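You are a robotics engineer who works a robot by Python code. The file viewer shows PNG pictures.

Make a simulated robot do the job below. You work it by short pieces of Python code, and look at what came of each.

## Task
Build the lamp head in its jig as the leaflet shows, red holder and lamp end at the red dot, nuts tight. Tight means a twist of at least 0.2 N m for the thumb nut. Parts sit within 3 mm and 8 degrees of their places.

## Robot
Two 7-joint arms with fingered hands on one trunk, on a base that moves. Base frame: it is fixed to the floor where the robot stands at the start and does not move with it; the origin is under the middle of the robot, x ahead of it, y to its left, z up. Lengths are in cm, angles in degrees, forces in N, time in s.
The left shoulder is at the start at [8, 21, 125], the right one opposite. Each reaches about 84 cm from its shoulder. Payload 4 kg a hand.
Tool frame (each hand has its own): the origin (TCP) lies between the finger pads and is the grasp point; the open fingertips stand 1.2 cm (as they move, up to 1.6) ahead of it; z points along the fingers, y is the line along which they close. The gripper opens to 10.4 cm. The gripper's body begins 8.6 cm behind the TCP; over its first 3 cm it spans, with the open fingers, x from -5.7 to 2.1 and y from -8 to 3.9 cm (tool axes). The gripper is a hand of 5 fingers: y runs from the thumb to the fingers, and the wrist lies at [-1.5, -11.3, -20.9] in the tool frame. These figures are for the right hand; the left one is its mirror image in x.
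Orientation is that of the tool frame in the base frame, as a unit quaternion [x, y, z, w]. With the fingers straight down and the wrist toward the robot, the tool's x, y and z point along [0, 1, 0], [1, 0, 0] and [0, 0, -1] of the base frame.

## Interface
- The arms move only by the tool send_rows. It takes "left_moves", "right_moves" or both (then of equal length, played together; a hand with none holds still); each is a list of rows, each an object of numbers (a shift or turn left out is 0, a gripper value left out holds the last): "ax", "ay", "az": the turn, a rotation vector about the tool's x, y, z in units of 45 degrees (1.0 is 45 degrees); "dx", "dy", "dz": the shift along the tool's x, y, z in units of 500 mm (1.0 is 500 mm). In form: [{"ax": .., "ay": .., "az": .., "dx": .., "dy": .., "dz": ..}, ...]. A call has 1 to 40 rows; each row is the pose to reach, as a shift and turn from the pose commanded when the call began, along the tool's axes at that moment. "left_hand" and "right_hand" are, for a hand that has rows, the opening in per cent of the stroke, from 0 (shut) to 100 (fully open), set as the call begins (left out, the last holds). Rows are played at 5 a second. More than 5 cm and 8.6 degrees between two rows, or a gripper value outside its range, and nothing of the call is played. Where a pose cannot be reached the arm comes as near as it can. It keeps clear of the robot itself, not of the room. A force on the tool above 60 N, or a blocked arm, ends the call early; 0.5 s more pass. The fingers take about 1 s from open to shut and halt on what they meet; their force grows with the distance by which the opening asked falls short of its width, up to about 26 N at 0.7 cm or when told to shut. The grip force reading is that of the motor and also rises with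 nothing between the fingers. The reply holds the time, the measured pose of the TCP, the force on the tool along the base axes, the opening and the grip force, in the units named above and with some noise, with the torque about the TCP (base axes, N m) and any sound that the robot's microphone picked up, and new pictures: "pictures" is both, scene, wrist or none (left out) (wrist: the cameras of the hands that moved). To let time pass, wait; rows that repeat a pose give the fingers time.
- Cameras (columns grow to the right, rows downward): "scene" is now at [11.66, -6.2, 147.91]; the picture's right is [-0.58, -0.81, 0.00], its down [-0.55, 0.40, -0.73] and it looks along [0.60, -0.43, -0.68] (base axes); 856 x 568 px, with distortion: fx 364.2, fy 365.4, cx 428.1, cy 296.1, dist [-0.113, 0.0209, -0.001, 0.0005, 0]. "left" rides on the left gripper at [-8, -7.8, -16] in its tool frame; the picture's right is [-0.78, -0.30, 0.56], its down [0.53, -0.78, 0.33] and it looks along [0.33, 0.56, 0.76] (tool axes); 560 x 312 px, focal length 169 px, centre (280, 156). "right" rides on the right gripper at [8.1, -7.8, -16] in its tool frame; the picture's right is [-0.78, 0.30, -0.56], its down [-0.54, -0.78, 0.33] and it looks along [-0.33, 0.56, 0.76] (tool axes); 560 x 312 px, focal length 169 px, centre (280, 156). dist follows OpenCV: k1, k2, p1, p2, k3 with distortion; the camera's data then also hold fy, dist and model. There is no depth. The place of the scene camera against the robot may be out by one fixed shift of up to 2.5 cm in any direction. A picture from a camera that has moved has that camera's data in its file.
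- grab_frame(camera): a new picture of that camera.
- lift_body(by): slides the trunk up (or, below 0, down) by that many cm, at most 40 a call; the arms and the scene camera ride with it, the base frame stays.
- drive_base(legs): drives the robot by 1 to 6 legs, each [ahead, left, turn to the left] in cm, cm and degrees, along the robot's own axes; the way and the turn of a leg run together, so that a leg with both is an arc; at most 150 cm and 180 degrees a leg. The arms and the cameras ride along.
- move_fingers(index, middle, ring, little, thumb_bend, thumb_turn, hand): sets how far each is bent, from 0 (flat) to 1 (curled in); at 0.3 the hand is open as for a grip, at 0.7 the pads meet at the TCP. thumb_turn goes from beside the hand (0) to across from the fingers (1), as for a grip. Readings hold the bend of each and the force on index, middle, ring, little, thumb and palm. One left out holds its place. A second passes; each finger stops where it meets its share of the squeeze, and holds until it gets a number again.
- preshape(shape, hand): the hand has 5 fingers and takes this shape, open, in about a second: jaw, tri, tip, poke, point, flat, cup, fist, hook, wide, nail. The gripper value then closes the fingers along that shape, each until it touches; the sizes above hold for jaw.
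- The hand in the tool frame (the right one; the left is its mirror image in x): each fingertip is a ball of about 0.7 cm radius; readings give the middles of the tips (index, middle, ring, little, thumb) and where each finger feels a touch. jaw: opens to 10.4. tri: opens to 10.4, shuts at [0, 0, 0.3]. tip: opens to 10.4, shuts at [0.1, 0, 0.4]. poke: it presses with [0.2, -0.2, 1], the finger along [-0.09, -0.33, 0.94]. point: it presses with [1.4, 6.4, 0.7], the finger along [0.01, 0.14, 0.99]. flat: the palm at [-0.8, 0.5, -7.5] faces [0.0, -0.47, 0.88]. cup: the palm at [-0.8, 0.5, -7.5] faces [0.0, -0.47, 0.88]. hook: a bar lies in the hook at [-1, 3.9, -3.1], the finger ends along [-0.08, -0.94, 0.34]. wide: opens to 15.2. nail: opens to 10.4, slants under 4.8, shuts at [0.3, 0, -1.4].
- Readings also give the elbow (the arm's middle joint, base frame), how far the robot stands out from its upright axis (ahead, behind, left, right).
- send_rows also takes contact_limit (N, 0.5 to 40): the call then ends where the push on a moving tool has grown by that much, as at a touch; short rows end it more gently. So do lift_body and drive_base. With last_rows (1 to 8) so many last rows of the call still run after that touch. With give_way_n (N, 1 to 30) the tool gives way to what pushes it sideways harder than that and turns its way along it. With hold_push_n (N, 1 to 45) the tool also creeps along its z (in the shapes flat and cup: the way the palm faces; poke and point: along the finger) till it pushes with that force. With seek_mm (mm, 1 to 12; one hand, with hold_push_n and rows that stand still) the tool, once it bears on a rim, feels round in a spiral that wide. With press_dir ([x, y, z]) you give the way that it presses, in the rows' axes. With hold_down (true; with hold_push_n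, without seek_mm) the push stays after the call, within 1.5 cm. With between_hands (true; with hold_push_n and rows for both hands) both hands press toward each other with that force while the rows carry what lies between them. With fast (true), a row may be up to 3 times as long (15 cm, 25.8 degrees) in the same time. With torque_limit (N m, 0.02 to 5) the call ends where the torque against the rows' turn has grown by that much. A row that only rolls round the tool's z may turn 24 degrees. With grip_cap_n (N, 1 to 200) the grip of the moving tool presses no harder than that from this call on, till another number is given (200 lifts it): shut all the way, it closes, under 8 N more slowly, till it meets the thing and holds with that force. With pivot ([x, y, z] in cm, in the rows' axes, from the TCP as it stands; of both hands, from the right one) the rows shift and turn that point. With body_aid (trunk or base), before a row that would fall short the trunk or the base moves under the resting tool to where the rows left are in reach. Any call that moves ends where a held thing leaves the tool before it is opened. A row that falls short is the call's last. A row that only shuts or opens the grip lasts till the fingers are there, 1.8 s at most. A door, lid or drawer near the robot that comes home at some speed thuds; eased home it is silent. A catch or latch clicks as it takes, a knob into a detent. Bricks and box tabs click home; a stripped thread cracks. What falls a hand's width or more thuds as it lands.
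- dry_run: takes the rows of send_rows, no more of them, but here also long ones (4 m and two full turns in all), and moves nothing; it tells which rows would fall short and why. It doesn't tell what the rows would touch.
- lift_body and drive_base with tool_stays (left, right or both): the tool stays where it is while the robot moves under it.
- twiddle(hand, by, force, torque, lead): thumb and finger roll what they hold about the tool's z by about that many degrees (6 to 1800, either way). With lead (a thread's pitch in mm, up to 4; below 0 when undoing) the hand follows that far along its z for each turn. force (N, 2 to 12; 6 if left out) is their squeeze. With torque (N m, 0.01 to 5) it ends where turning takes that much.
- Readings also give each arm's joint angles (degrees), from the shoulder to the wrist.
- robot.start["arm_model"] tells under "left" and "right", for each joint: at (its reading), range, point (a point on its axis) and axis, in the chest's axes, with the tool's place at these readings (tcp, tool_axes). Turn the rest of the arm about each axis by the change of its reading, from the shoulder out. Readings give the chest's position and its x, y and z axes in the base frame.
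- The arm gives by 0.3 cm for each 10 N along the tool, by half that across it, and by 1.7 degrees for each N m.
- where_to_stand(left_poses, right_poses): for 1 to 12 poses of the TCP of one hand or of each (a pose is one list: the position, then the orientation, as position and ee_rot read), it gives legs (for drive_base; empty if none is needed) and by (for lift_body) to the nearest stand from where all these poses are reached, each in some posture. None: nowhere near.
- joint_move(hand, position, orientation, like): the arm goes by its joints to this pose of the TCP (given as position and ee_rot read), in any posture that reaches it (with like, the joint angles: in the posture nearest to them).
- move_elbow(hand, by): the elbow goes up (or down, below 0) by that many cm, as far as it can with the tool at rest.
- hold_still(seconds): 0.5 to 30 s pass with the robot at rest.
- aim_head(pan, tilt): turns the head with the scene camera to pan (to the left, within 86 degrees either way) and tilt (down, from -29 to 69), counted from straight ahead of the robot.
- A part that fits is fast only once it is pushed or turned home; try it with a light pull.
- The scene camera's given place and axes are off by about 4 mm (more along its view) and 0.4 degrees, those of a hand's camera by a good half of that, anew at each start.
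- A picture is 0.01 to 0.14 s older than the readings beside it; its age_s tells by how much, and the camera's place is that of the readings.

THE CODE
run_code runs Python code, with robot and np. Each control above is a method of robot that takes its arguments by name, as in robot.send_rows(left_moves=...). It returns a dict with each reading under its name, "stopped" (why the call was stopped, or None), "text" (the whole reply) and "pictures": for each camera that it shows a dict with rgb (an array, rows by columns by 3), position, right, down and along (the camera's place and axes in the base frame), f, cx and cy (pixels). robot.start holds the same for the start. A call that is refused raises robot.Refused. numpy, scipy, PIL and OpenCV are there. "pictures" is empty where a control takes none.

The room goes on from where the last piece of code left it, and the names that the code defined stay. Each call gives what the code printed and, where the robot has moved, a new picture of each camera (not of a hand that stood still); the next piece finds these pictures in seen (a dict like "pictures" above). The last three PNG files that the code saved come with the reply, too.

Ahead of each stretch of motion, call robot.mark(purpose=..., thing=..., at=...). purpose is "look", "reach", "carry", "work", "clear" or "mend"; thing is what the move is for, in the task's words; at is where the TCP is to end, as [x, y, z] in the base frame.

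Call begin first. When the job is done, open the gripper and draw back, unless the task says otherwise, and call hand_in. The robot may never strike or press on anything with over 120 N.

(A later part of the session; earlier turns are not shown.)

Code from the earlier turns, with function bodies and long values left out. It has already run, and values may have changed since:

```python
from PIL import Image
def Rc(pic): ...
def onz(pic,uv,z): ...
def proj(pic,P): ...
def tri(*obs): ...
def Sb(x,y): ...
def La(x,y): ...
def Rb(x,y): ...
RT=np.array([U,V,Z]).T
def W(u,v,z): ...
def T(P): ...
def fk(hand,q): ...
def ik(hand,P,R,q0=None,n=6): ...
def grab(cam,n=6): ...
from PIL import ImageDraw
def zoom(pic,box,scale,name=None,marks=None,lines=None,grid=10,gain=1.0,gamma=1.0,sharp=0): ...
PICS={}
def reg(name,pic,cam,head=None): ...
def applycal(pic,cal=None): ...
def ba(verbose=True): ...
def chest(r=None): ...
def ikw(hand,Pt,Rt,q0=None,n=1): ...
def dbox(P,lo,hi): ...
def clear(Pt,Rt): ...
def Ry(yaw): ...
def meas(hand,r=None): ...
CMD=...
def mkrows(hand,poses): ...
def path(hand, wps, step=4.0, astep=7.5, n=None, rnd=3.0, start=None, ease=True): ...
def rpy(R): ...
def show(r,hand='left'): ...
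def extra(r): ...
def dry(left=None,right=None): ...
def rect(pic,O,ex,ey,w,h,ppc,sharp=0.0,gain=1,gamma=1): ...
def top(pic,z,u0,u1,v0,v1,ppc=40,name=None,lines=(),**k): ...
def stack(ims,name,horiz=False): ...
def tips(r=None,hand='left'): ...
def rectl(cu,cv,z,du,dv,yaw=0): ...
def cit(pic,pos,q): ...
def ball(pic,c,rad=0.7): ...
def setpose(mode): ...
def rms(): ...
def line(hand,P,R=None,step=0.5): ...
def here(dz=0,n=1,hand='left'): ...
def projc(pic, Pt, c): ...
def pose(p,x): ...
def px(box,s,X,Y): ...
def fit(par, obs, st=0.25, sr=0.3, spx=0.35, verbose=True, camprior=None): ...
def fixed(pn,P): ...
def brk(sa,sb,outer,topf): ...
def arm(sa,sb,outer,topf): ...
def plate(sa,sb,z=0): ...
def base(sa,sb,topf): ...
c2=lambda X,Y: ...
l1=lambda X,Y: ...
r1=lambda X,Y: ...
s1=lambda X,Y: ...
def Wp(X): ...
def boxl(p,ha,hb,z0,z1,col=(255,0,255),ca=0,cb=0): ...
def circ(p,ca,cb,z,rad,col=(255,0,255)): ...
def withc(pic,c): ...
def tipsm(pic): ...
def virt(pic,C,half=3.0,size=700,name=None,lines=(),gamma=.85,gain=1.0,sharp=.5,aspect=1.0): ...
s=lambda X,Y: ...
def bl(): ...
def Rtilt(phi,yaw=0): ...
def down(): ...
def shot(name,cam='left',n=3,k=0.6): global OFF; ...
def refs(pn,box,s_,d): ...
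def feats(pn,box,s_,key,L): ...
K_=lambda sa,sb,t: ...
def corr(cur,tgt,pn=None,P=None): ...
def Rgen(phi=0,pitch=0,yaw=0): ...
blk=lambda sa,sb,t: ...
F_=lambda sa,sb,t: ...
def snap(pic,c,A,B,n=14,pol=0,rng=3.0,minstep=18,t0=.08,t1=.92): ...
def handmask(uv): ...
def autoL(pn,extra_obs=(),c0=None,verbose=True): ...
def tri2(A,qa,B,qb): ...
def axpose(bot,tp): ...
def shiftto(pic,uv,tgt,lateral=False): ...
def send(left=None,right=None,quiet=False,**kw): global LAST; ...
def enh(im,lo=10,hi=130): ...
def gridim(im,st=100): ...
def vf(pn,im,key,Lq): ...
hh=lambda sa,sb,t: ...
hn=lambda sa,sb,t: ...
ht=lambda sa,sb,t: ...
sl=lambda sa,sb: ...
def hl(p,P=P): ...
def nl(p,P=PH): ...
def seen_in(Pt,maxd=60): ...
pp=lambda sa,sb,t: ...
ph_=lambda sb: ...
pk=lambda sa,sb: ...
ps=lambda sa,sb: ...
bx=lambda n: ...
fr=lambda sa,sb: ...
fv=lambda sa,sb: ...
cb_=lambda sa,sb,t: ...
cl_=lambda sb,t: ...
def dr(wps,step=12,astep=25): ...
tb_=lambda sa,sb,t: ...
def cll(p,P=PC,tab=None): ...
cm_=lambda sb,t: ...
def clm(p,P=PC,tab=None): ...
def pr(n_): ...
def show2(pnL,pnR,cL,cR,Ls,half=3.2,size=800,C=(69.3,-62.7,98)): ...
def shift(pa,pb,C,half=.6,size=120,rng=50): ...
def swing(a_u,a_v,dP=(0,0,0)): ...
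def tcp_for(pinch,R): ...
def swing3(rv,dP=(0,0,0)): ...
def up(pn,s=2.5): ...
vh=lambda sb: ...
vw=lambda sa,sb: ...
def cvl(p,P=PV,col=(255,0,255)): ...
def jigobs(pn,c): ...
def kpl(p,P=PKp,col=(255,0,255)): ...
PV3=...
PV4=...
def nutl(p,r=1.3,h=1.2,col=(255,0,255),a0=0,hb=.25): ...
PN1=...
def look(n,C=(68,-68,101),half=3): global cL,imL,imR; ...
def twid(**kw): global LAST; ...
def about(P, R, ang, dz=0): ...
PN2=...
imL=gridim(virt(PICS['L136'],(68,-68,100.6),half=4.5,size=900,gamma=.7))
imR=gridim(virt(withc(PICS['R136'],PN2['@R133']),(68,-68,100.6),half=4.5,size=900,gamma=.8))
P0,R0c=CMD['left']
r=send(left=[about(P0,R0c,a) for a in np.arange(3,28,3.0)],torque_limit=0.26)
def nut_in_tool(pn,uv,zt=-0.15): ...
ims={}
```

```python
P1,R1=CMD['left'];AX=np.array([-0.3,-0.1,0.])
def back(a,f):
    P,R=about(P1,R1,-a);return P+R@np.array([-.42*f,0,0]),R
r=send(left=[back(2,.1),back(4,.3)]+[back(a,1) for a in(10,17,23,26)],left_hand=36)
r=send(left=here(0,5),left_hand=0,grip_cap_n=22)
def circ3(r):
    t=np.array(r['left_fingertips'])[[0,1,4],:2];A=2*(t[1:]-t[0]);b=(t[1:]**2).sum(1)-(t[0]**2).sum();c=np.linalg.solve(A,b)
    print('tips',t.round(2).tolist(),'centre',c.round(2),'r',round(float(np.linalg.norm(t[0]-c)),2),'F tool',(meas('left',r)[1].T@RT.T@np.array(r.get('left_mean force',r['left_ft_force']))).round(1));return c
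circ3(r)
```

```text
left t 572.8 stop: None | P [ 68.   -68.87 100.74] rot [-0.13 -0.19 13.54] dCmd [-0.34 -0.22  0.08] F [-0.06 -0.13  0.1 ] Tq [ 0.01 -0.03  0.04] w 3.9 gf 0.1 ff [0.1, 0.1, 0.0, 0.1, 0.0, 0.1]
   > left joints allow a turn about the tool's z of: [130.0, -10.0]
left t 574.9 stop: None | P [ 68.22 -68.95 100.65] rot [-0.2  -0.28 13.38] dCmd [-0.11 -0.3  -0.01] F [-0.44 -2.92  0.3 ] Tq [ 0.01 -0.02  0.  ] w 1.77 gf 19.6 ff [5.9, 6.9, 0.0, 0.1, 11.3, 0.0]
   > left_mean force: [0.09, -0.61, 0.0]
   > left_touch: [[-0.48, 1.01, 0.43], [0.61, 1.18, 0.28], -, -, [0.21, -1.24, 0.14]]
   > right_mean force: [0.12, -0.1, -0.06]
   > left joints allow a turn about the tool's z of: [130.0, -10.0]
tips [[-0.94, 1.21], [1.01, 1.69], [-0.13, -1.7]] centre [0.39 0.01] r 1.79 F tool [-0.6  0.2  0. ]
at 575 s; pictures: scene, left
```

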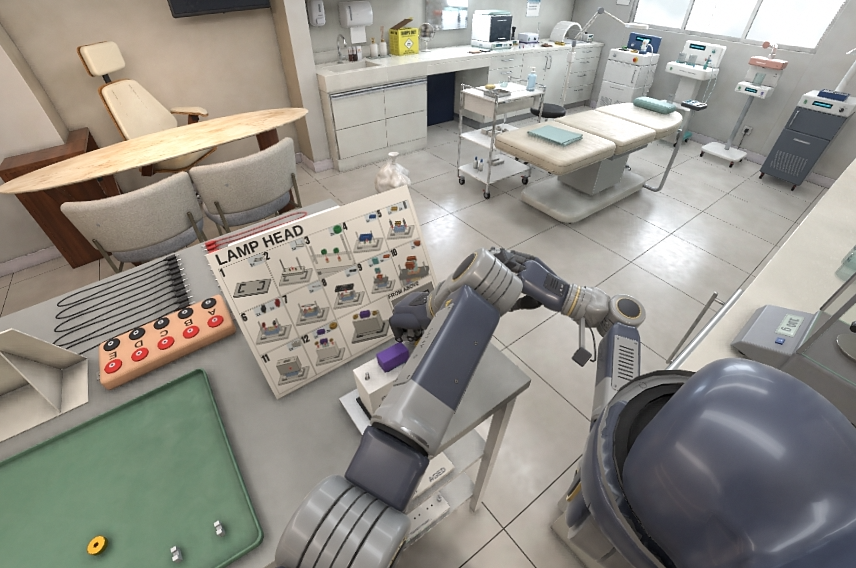

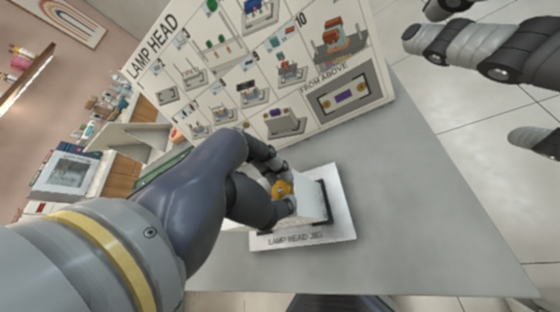

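```python
P0,R0c=CMD['left'];AX=np.array([0.33,0,0.])
def fw(a,s):
    P,R=about(P0,R0c,a);return P+R@np.array([s,0,0]),R
r=send(left=[fw(0,.06),fw(1,.12)]+[fw(a,.15) for a in np.arange(3,28,3.0)]+[fw(27,.15)]*2,torque_limit=0.27)
c=circ3(r)
```

```text
left t 580.8 stop: None | P [ 67.91 -68.84 100.87] rot [ -0.52  -0.34 -13.17] dCmd [-0.31 -0.33  0.21] F [-1.16 -4.77 -0.2 ] Tq [-0.03 -0.01  0.22] w 1.38 gf 21.7 ff [7.2, 18.7, 0.0, 0.0, 24.0, 0.1]
   > left_mean force: [-2.3, -5.05, 0.35]
   > left_touch: [[-0.47, 0.77, 0.39], [0.68, 1.29, 0.46], -, -, [0.08, -1.15, 0.23]]
   > right_mean force: [-0.15, -0.18, -0.53]
   > left joints allow a turn about the tool's z of: [100.0, -40.0]
tips [[-0.86, 0.95], [0.88, 1.53], [-0.14, -1.51]] centre [ 0.43 -0.01] r 1.6 F tool [-5.5  0.8 -0.3]
at 581 s; pictures: scene, left
```

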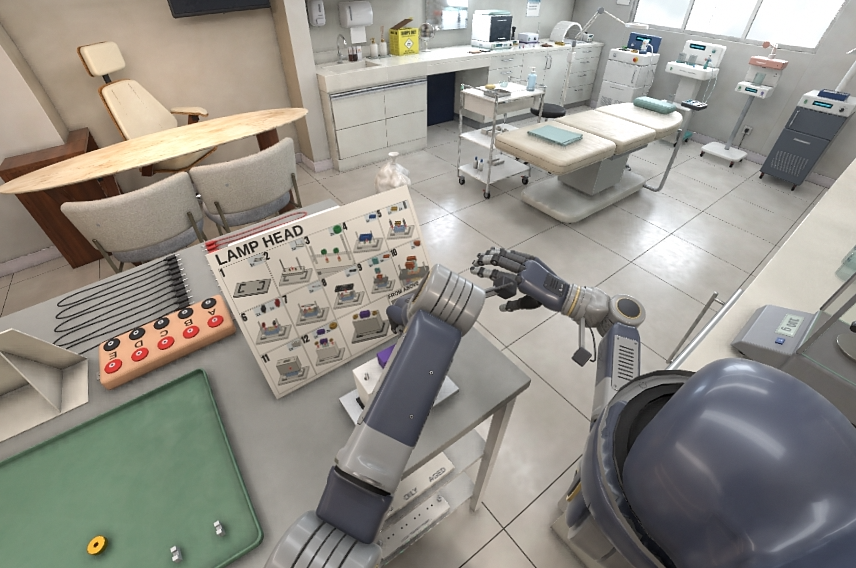

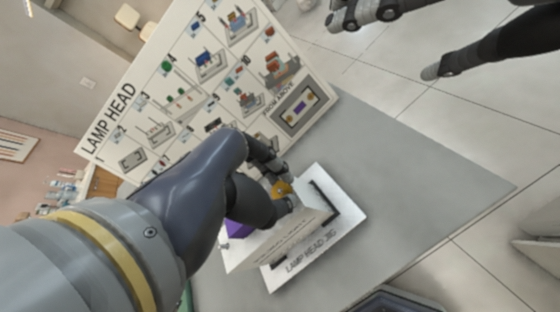

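```python
P0,R0c=CMD['left'];AX=np.array([0.4,0,0.])
r=send(left=[fw(a,min(.12,.02*a)) for a in np.arange(2.5,16,2.5)]+[fw(15,.12)]*2,torque_limit=0.12)
c=circ3(r)
ts=[]
r=robot.hold_still(seconds=0.5);LAST=r;print(r['left_ft_torque'],r['left_mean force'],[l for l in r['text'].split('\n') if 'heard' in l]);c=circ3(r)
shot('R138','right',10)
ims=[gridim(virt(withc(PICS[pn],PN2['@R133']),(68,-67.5,100.6),half=4.5,size=900,gamma=.8)) for pn in('R137','R138')];stack(ims,'a.png',True)
```

```text
left t 582.8 stop: None | P [ 67.74 -68.92 100.79] rot [ -0.33  -0.47 -28.46] dCmd [-0.44 -0.56  0.13] F [-3.61 -7.13  0.3 ] Tq [-0.01 -0.01  0.15] w 1.45 gf 22.4 ff [3.9, 16.3, 0.1, 0.0, 22.3, 0.0]
   > left_mean force: [-4.34, -4.97, -0.5]
   > left_touch: [[-0.46, 0.69, 0.29], [0.85, 1.25, 0.25], -, -, [0.17, -1.0, 0.24]]
   > right_mean force: [0.21, -0.21, -0.21]
   > left joints allow a turn about the tool's z of: [90.0, -50.0]
tips [[-0.91, 0.82], [1.02, 1.62], [-0.03, -1.41]] centre [0.52 0.1 ] r 1.6 F tool [-6.5  0.8  0.5]
[-0.06, -0.02, 0.26] [-5.09, -5.49, 0.01] []
tips [[-0.91, 0.82], [0.89, 1.74], [-0.03, -1.41]] centre [0.58 0.12] r 1.65 F tool [-7.5  0.7  0. ]
at 584 s; pictures: scene, left, a.png
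```

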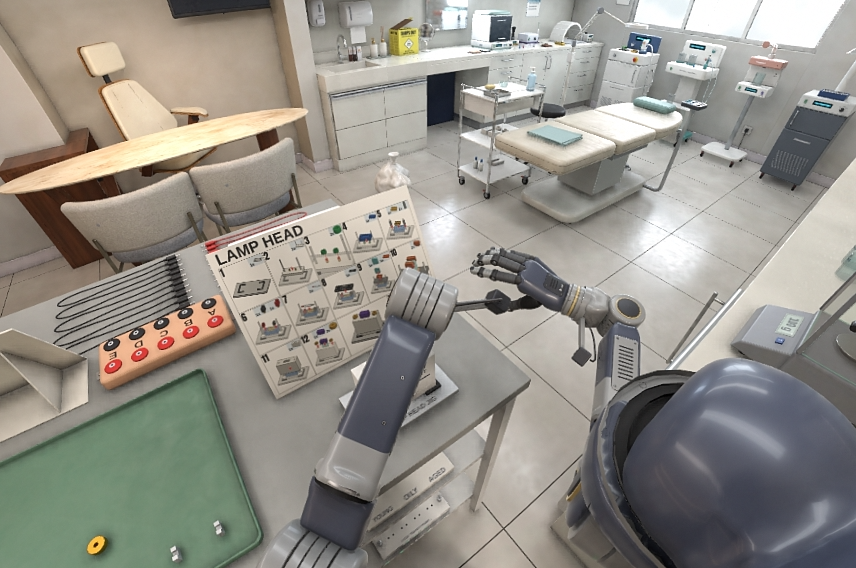

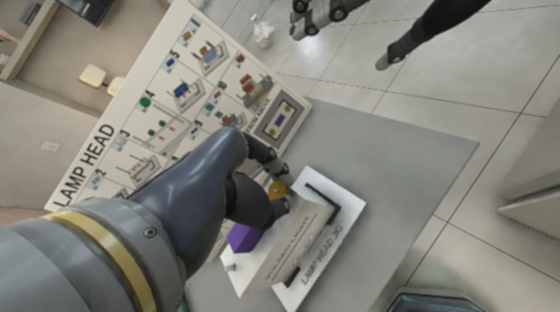

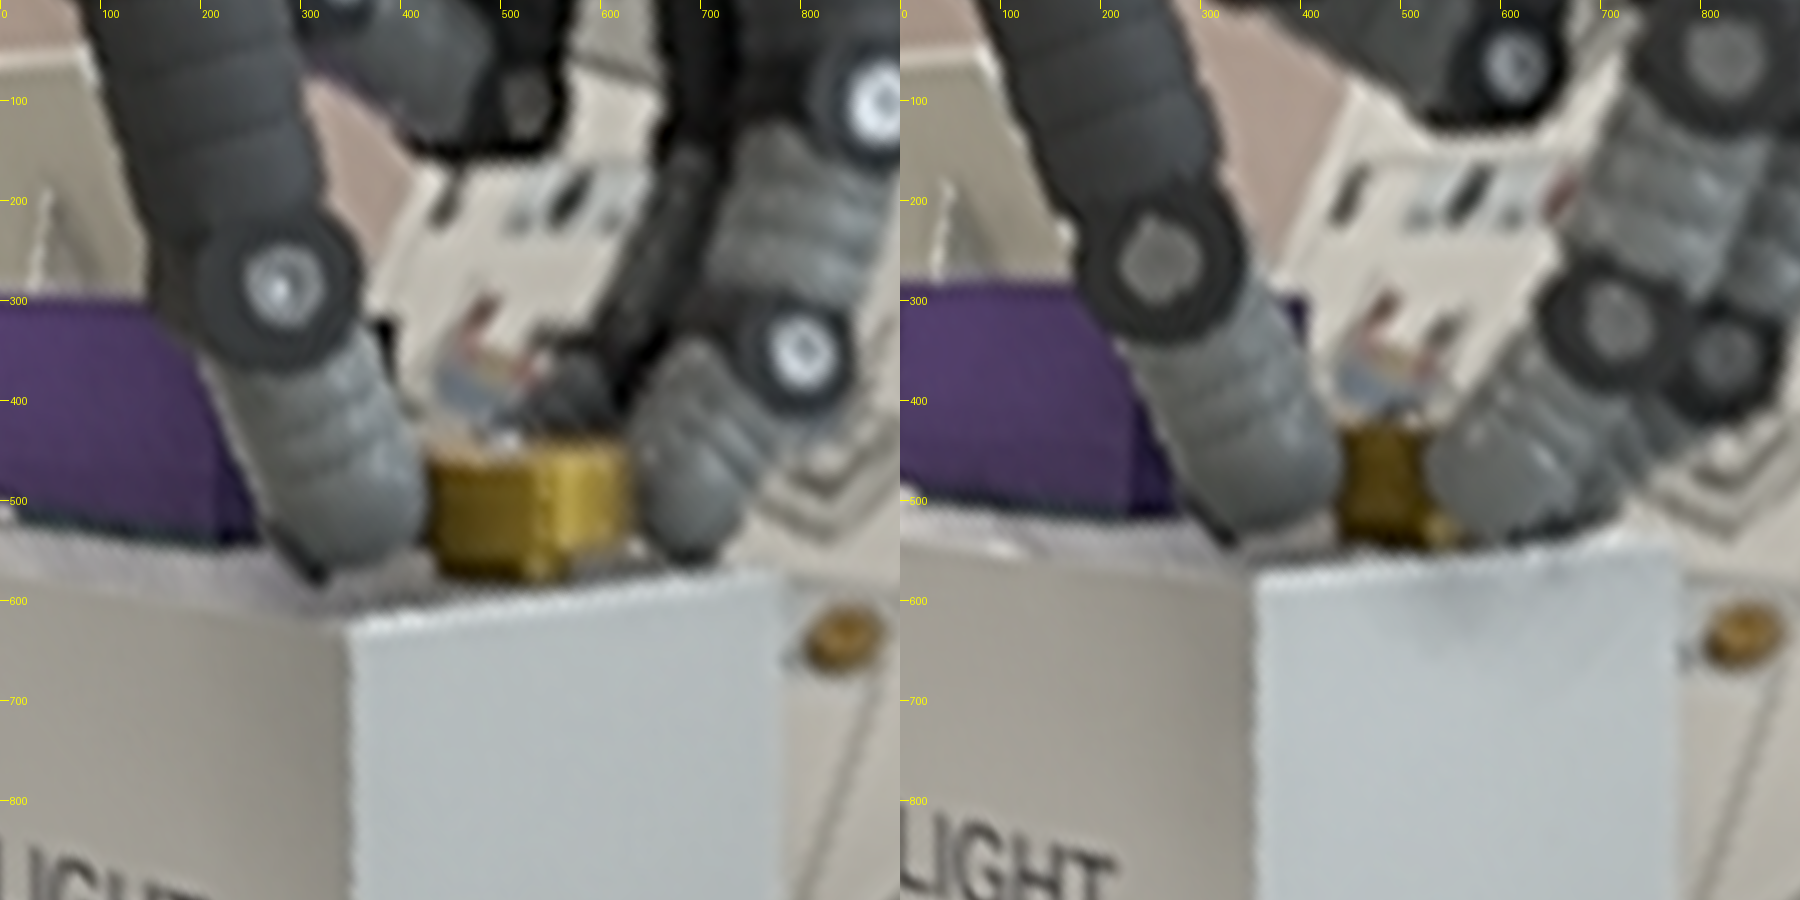

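```python
P0,R0c=CMD['left']
robot.mark(purpose='mend',thing='thumb nut',at=[float(x) for x in W(*P0)])
r=send(left=here(0,3),left_hand=0,grip_cap_n=5)
r=send(left=here(0,3),left_hand=38)
shot('R139','right',10);shot('L139','left',8,k=1)
gridim(virt(withc(PICS['R139'],PN2['@R133']),(68,-64.5,96.5),half=9,size=1100,gamma=.7)).save('a.png')
gridim(virt(PICS['L139'],(68,-65,97.5),half=9,size=1100,gamma=.7)).save('b.png')
```

```text
left t 584.5 stop: None | P [ 67.95 -68.81 100.79] rot [ -0.33  -0.47 -28.83] dCmd [-0.22 -0.45  0.13] F [-1.25 -6.29  0.2 ] Tq [ 0.01  0.03 -0.06] w 1.6 gf 5.1 ff [3.4, 4.1, 0.0, 0.1, 4.6, 0.0]
   > left_mean force: [-5.17, -6.67, 1.26]
   > left_touch: [[-0.51, 0.84, 0.41], [0.74, 1.34, 0.41], -, -, [0.24, -1.05, 0.27]]
   > right_mean force: [-0.08, 0.03, 0.1]
   > left joints allow a turn about the tool's z of: [90.0, -50.0]
left t 587.6 stop: None | P [ 67.7  -68.99 100.67] rot [ -0.27  -0.38 -28.83] dCmd [-0.48 -0.62  0.01] F [ 0.49  0.71 -0.2 ] Tq [0.01 0.05 0.03] w 3.99 gf 0.0 ff [0.0, 0.1, 0.0, 0.0, 0.0, 0.0]
   > left_mean force: [0.19, -0.5, -0.09]
   > right_mean force: [0.12, 0.08, -0.13]
   > left joints allow a turn about the tool's z of: [90.0, -50.0]
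L139 cmd [ 68.18 -68.36 100.66] reading-cmd [-0.48 -0.62  0.01] cam-cmd [-0.48 -0.56  0.12] OFF [-0.48 -0.59  0.07]
at 588 s; pictures: scene, left, a.png, b.png
```

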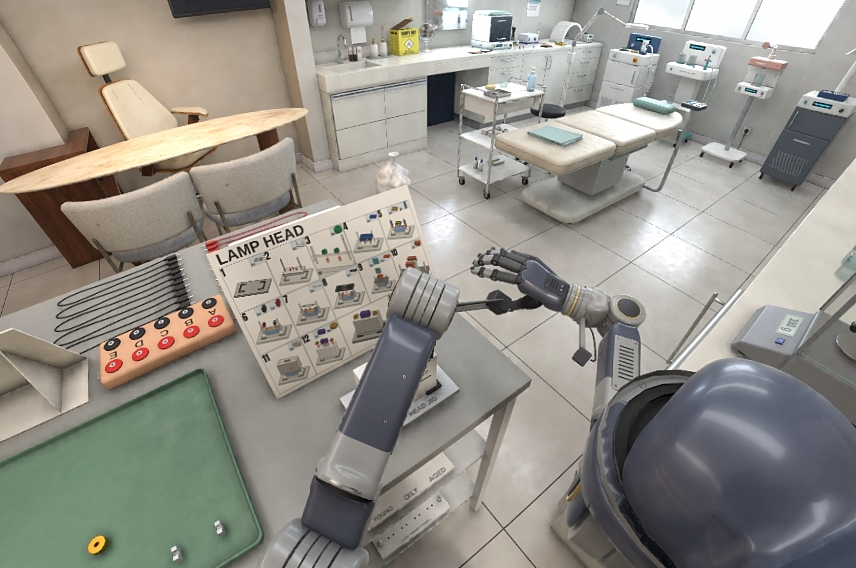

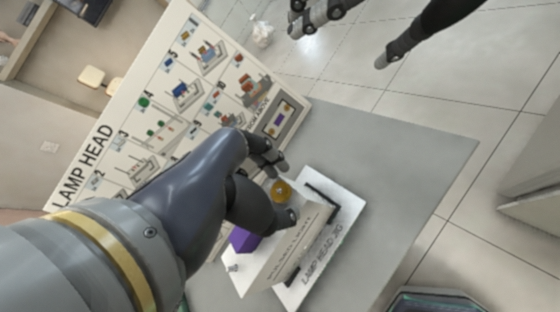

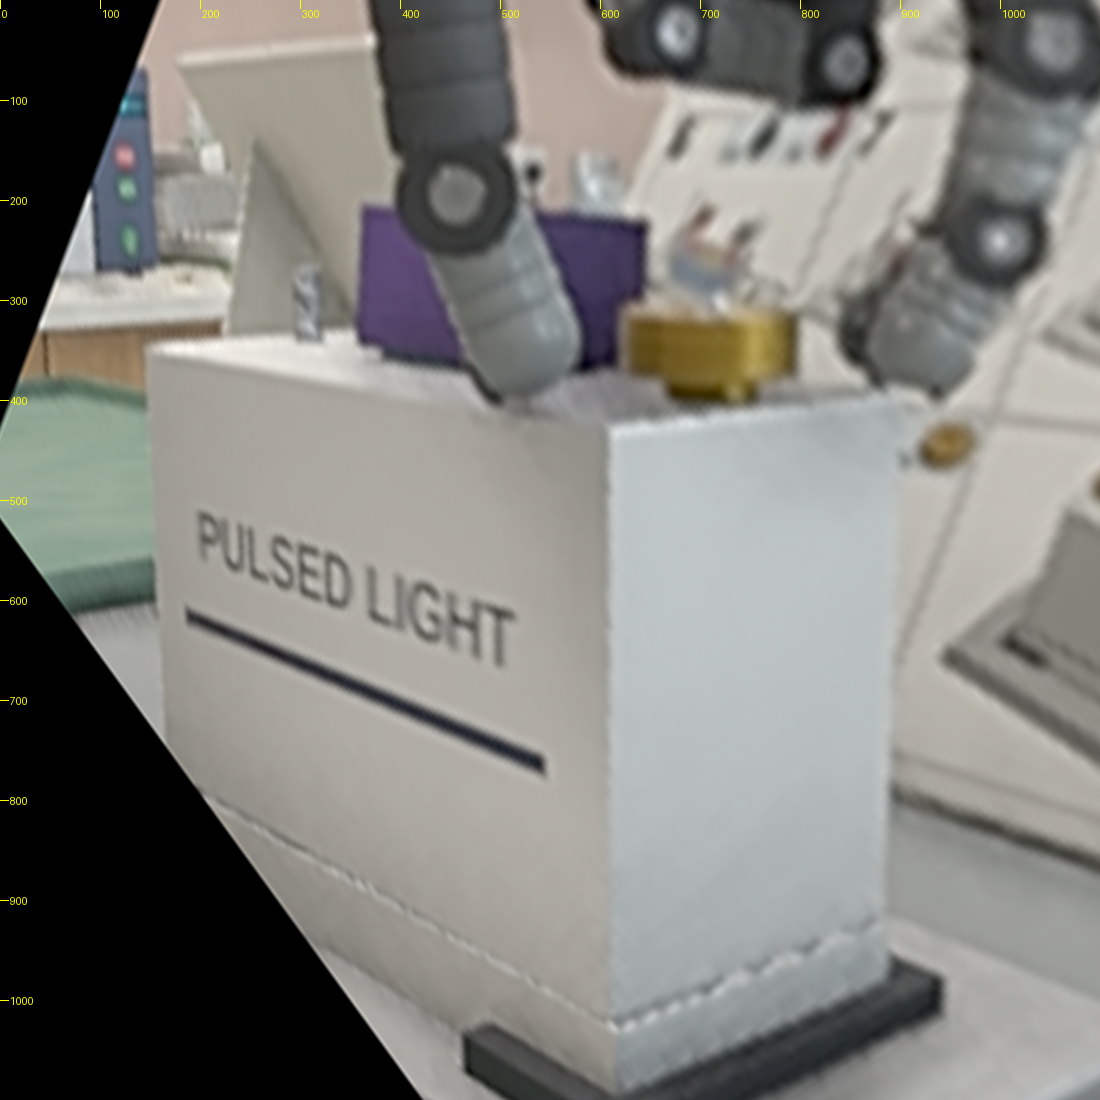

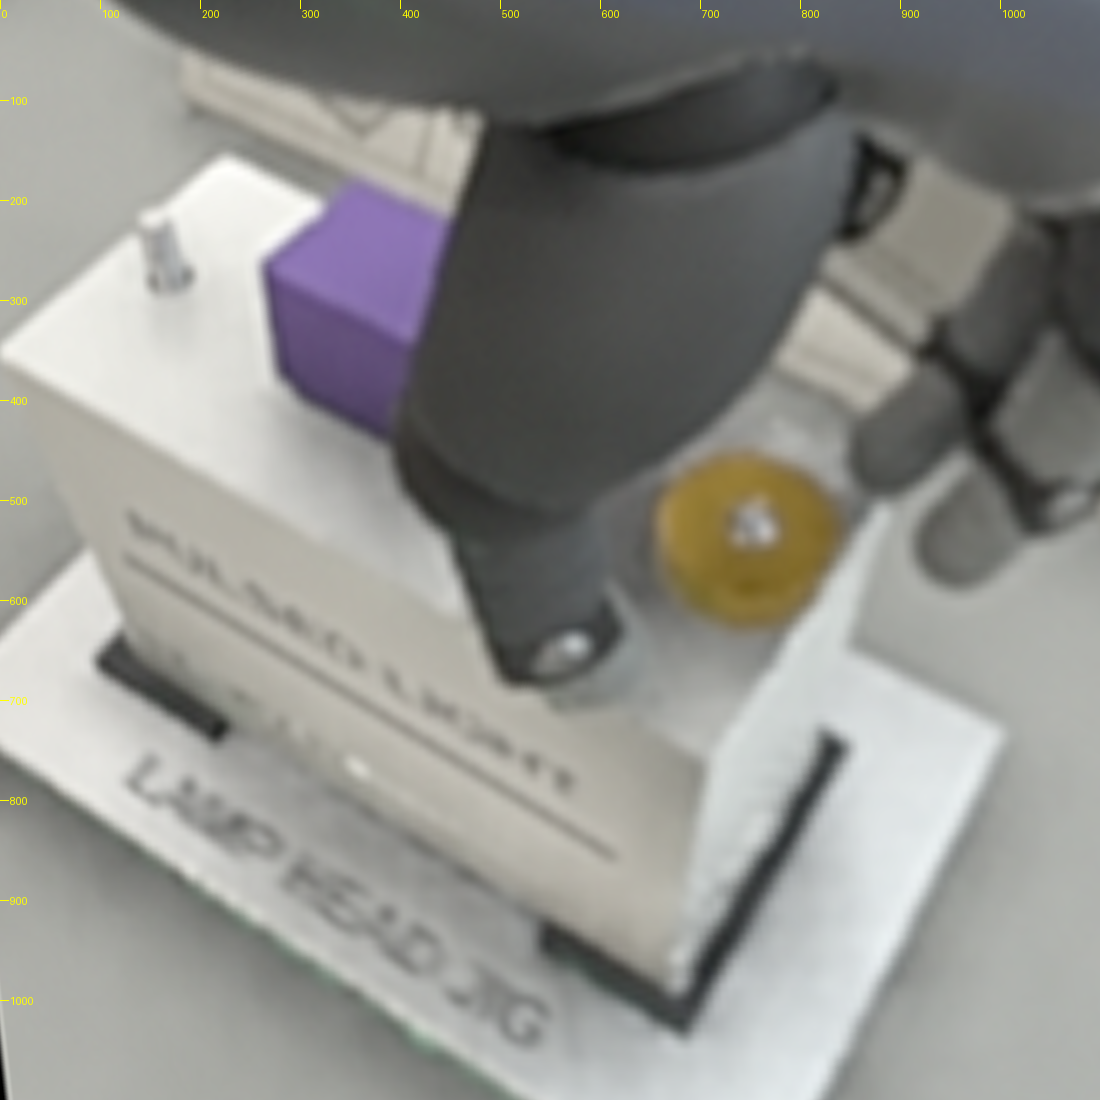

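```python
shot('L140','left',8,k=1);shot('R140','right',12);shot('S140','scene',6)
cL=autoL('L140')
C=(68,-62.6,97)
ims=[gridim(virt(withc(PICS[p],PN2['@R133']),C,half=8,size=700,gamma=.8,lines=cvl(PN2['V'],PN2))) for p in('R123','R133','R140')]
stack(ims,'a.png',True)
gridim(virt(withc(PICS['L140'],cL),C,half=11,size=1000,gamma=.7,lines=cvl(PN2['V'],PN2))).save('b.png')
for C in [(65.2,-69.4,99.3),(70.9,-69.4,99.3),(65.2,-69.4,91.2),(70.9,-69.4,91.2),(65.2,-56,99.3),(65.2,-56,91.2),(62,-72.7,89.4),(74,-72.7,89.4),(68,-57.2,100.5)]:
    print(C,shift('R123','R140',C,half=1.0),shift('R133','R140',C,half=1.0))
Image.fromarray(PICS['S140']['rgb']).save('c.png')
```

```text
L140 cmd [ 68.18 -68.36 100.66] reading-cmd [-0.48 -0.62  0.01] cam-cmd [-0.48 -0.56  0.12] OFF [-0.48 -0.59  0.07]
L140 corr [-0.1   0.02  0.15  0.1  -0.03  0.1 ] [(2, 0.04, 0.05), (14, 0.0, 0.01), (13, -0.02, 0.07), (5, -0.02, 0.03)]
(65.2, -69.4, 99.3) (np.float64(0.02), np.float64(0.77), 0.538) (np.float64(0.02), np.float64(0.03), 0.909)
(70.9, -69.4, 99.3) (np.float64(-0.05), np.float64(0.17), 0.619) (np.float64(-0.05), np.float64(0.15), 0.62)
(65.2, -69.4, 91.2) (np.float64(0.0), np.float64(0.0), 0.947) (np.float64(0.02), np.float64(-0.02), 0.972)
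(70.9, -69.4, 91.2) (np.float64(0.03), np.float64(0.02), 0.911) (np.float64(0.0), np.float64(0.0), 0.931)
(65.2, -56, 99.3) (np.float64(0.25), np.float64(0.0), 0.982) (np.float64(0.02), np.float64(0.0), 0.995)
(65.2, -56, 91.2) (np.float64(0.17), np.float64(0.27), 0.998) (np.float64(0.0), np.float64(0.0), 0.999)
(62, -72.7, 89.4) (np.float64(0.0), np.float64(0.0), 0.999) (np.float64(0.0), np.float64(0.0), 1.0)
(74, -72.7, 89.4) (np.float64(-0.02), np.float64(0.02), 0.962) (np.float64(0.0), np.float64(0.02), 0.988)
(68, -57.2, 100.5) (np.float64(0.72), np.float64(0.32), 0.693) (np.float64(0.05), np.float64(0.02), 0.874)
at 588 s; pictures: b.png, c.png
```

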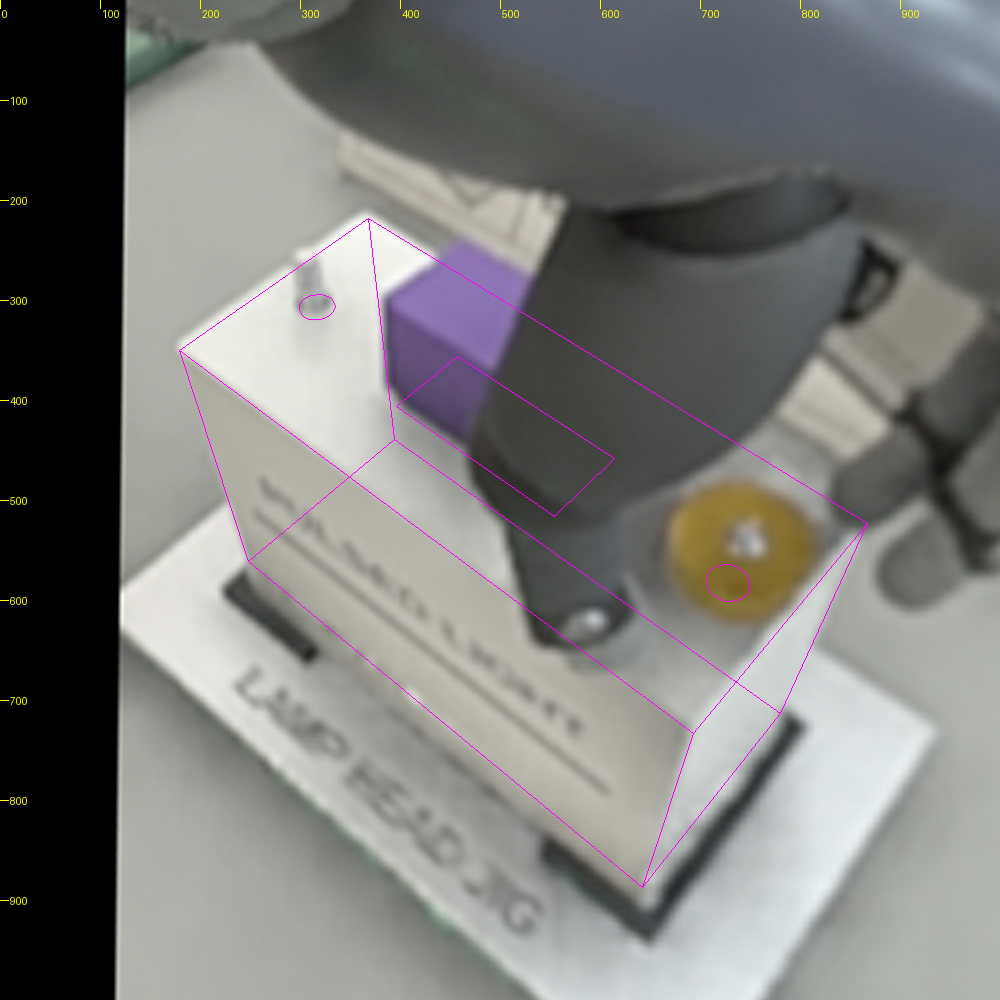

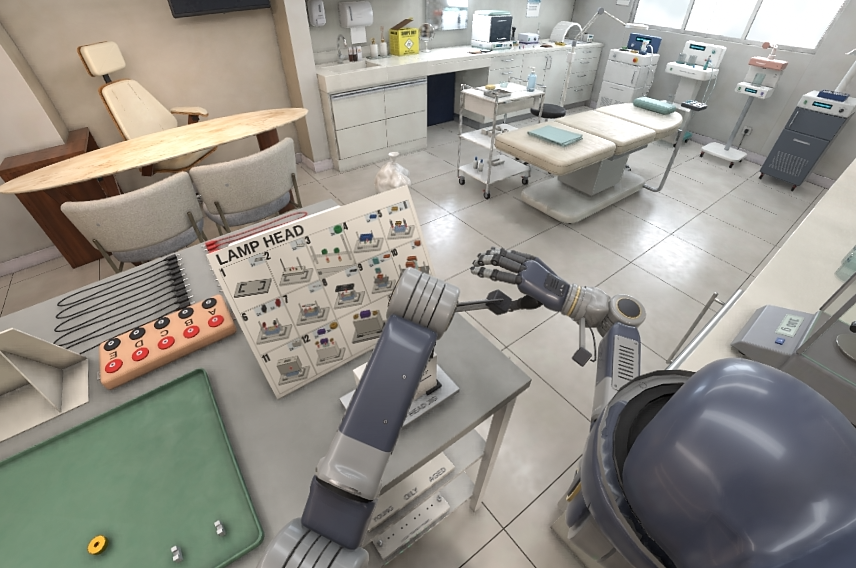

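View a.png

```text
The path a.png is not an absolute path, it should start with `/`. Maybe you meant /a.png?
```

```python
import os;print(os.getcwd())
C=(68,-62.6,96.5)
ims=[gridim(virt(withc(PICS[p],PN2['@R133']),C,half=8,size=900,gamma=.8,lines=cvl(PN2['V'],PN2) if k else ())) for k,p in enumerate(('R140','R140'))]
stack(ims,'a.png',True)
C=(68,-66,100.5)
ims=[gridim(virt(withc(PICS[p],PN2['@R133']),C,half=4,size=600,gamma=.8)) for p in('R123','R133','R140')]
stack(ims,'b.png',True)
```

```text
/workdir/runs/start0
at 588 s; pictures: a.png, b.png
```

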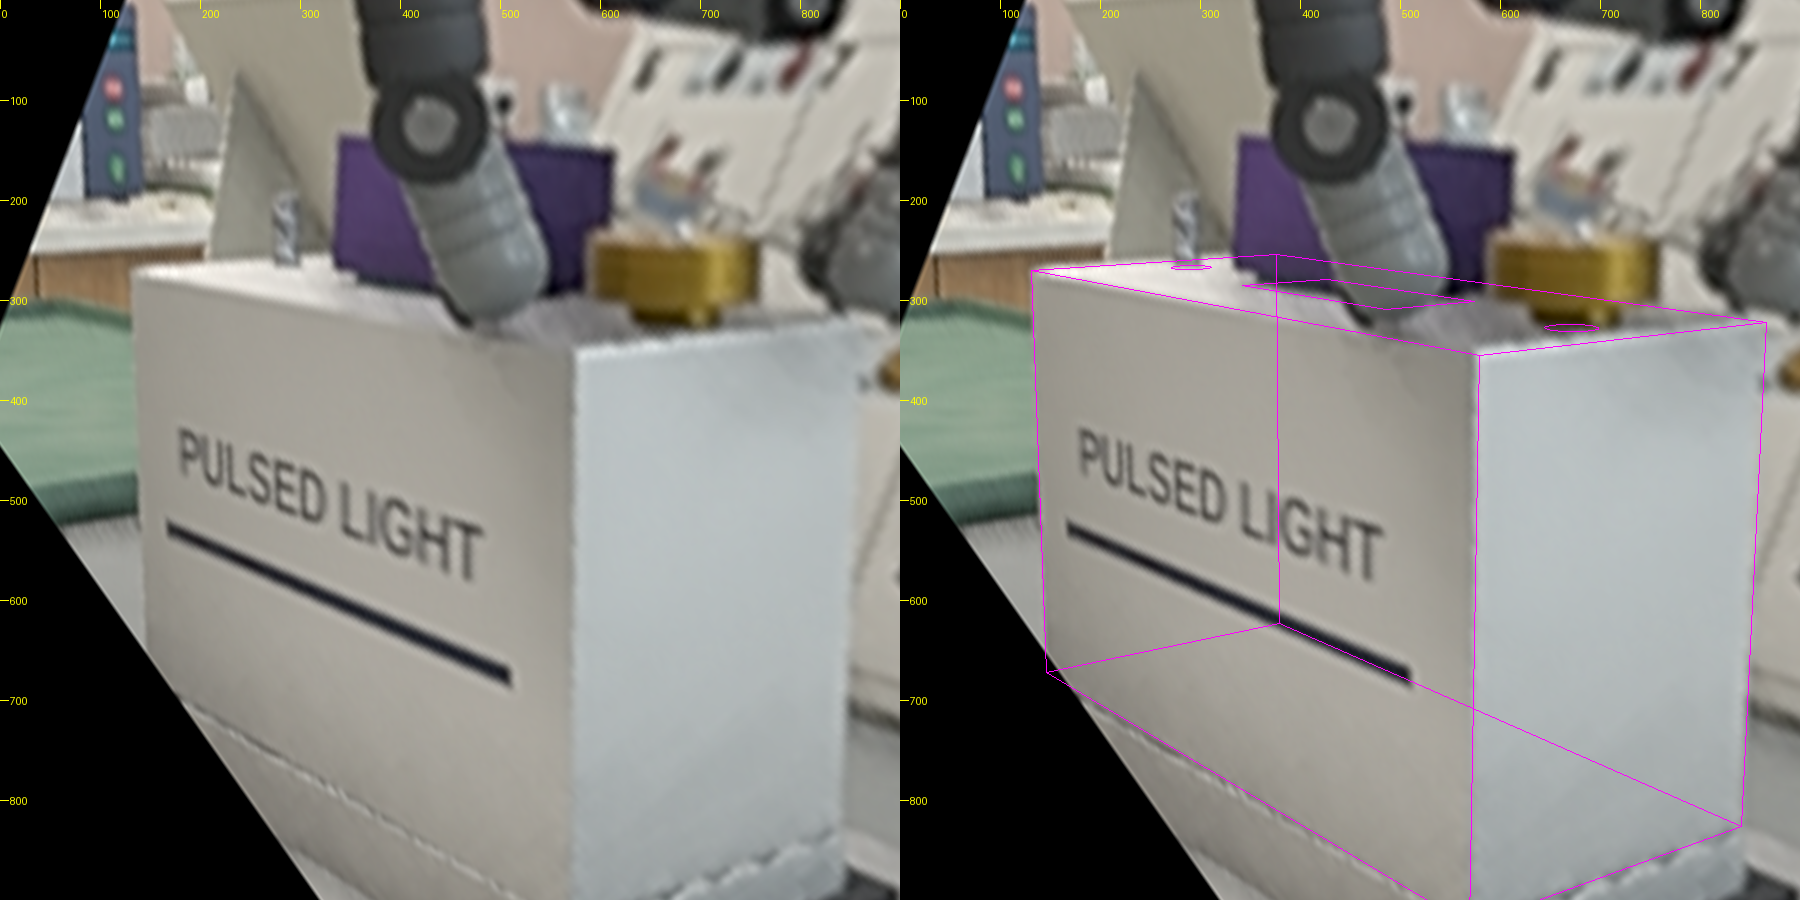

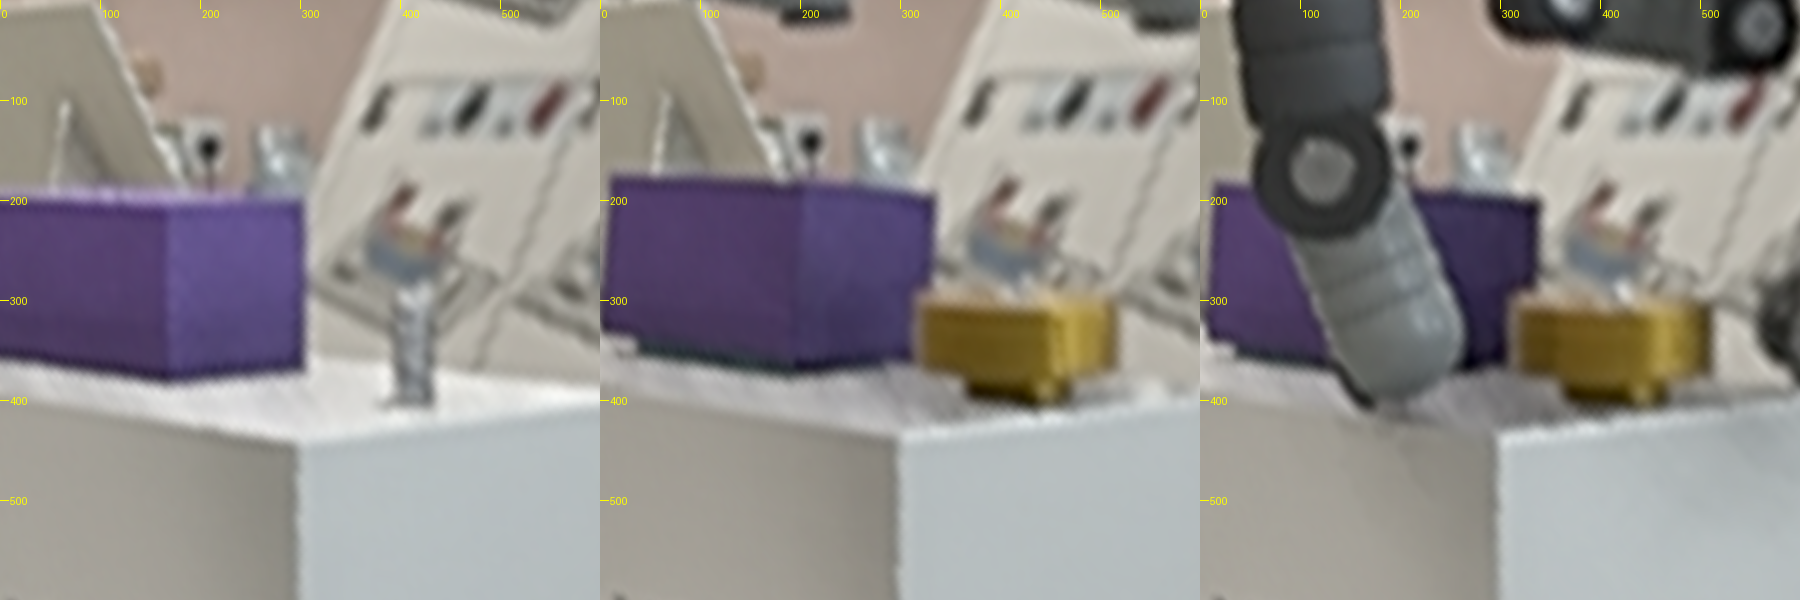

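```python
for n,P in(('PV3',PV3),('PV4',PV4),('PN1',PN1),('PN2',PN2)):
    print(n,{k:np.round(v,2).tolist() for k,v in P.items() if k in('V','G','K','gd','kd','vw','tL','tR')})
C=(68,-62.6,100.3)
ims=[gridim(virt(withc(PICS[p],PN2['@R133']),C,half=2.2,aspect=2.2,size=400,gamma=.7)) for p in('R121','R123','R125','R133')]
stack(ims,'a.png')
print([k for k in PICS if k[0] in 'LR' and k[1:4].isdigit() and int(k[1:4])>=119])
```

```text
PV3 {'vw': [0.94, 2.13], 'kd': [1.22, 2.42, 2.38], 'gd': [0.78, 1.95, 4.37], 'V': [67.99, -62.54, 91.01, 0.02, -0.01, 0.18], 'G': [67.94, -62.61, 97.1, -0.24, 0.01, 0.57], 'K': [68.11, -62.58, 101.92, 0.43, 0.01, 2.95], 'tR': [68.0, -68.21, 100.94], 'tL': [67.98, -57.21, 100.78]}
PV4 {'vw': [0.94, 2.13], 'kd': [1.21, 2.42, 2.39], 'gd': [0.78, 1.94, 4.37], 'V': [67.97, -62.55, 91.01, 0.07, -0.06, 0.28], 'G': [67.95, -62.59, 97.1, -0.28, 0.06, 0.34], 'K': [67.86, -62.63, 101.52, -0.06, -1.03, 0.55], 'tR': [68.01, -68.2, 100.91], 'tL': [67.98, -57.2, 100.83]}
PN1 {'vw': [0.94, 2.13], 'kd': [1.22, 2.42, 2.38], 'V': [67.98, -62.55, 91.03, 0.05, -0.05, 0.31], 'K': [67.86, -62.52, 99.44, -0.02, 0.06, 0.17], 'tR': [68.0, -68.19, 100.85]}
PN2 {'vw': [0.94, 2.13], 'kd': [1.21, 2.41, 2.38], 'V': [68.07, -62.61, 91.02, 0.13, -0.06, -0.72], 'K': [68.33, -62.47, 99.58, 0.15, 3.9, -0.61], 'tR': [67.95, -68.31, 100.87], 'tL': [68.05, -57.23, 100.85]}
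['L119', 'L120', 'R120', 'L121', 'R121', 'L122', 'R122', 'L123', 'R123', 'L124', 'L125', 'R125', 'L126', 'R126', 'L127', 'R127', 'R128', 'R129', 'L129', 'R130', 'R131', 'L132', 'R132', 'L133', 'R133', 'L134', 'R134', 'L135', 'R135', 'L136', 'R136', 'R137', 'L137', 'R138', 'R139', 'L139', 'L140', 'R140']
at 588 s; pictures: a.png
```

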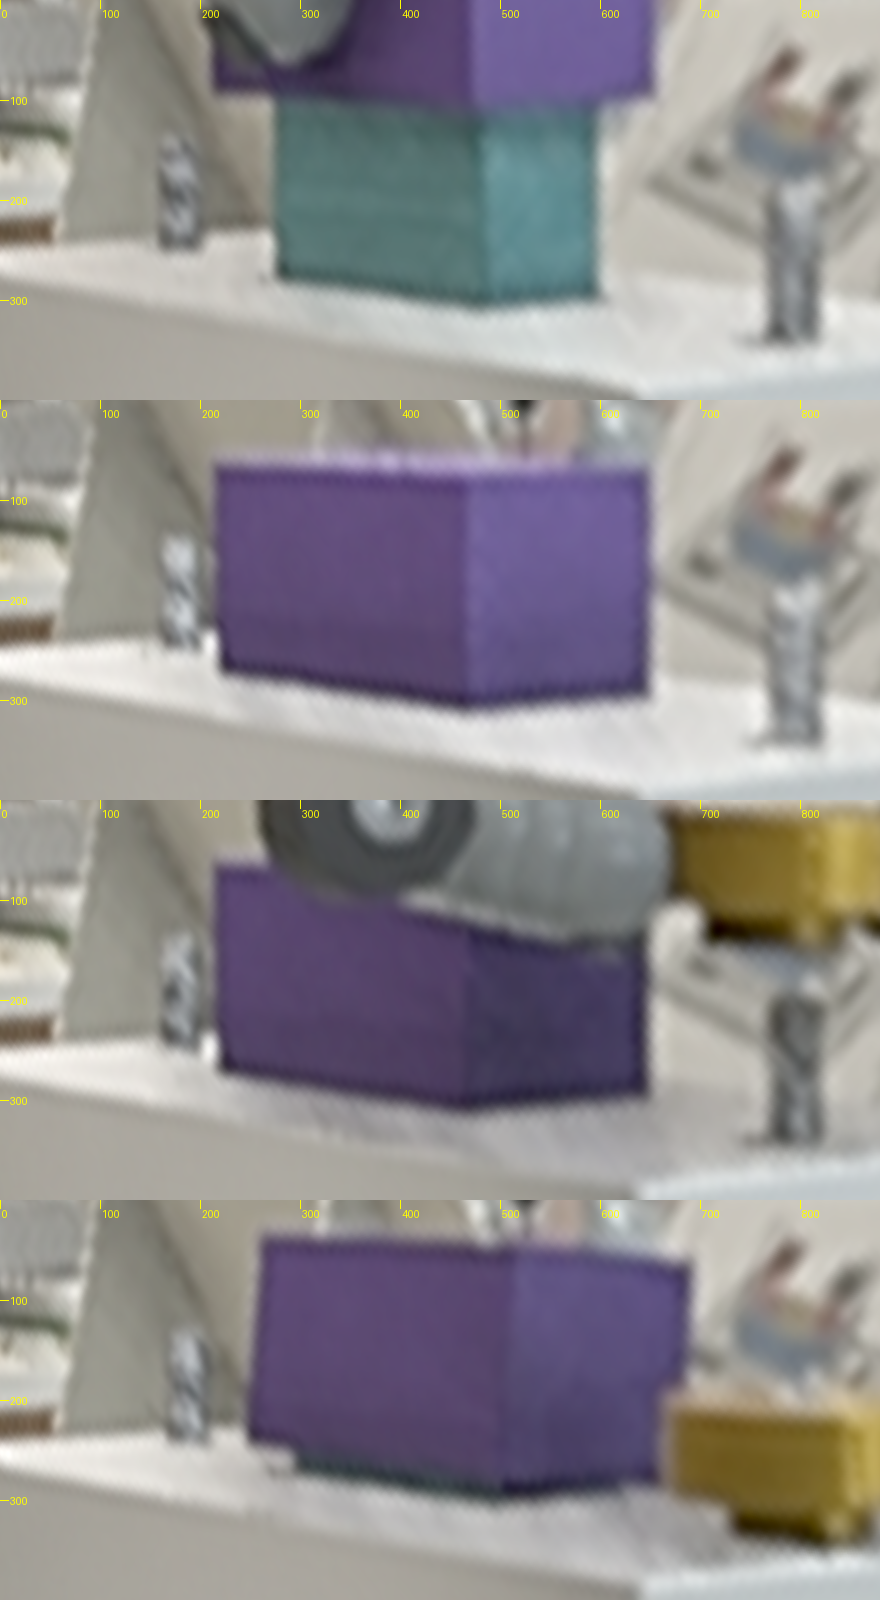

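```python
C=(68,-63.6,100.3)
names=['R126','R127','R128','R129','R130','R131','R132','R133','R136','R140']
ims=[]
for p in names:
    im=gridim(virt(withc(PICS[p],PN2['@R133']),C,half=2.2,aspect=2.2,size=380,gamma=.7));ImageDraw.Draw(im).text((20,30),p,fill=(255,0,0));ims.append(im)
stack(ims[:5],'t1.png');stack(ims[5:],'t2.png')
stack([Image.open('t1.png'),Image.open('t2.png')],'a.png',True)
```

```text
at 588 s; pictures: t1.png, t2.png, a.png
```

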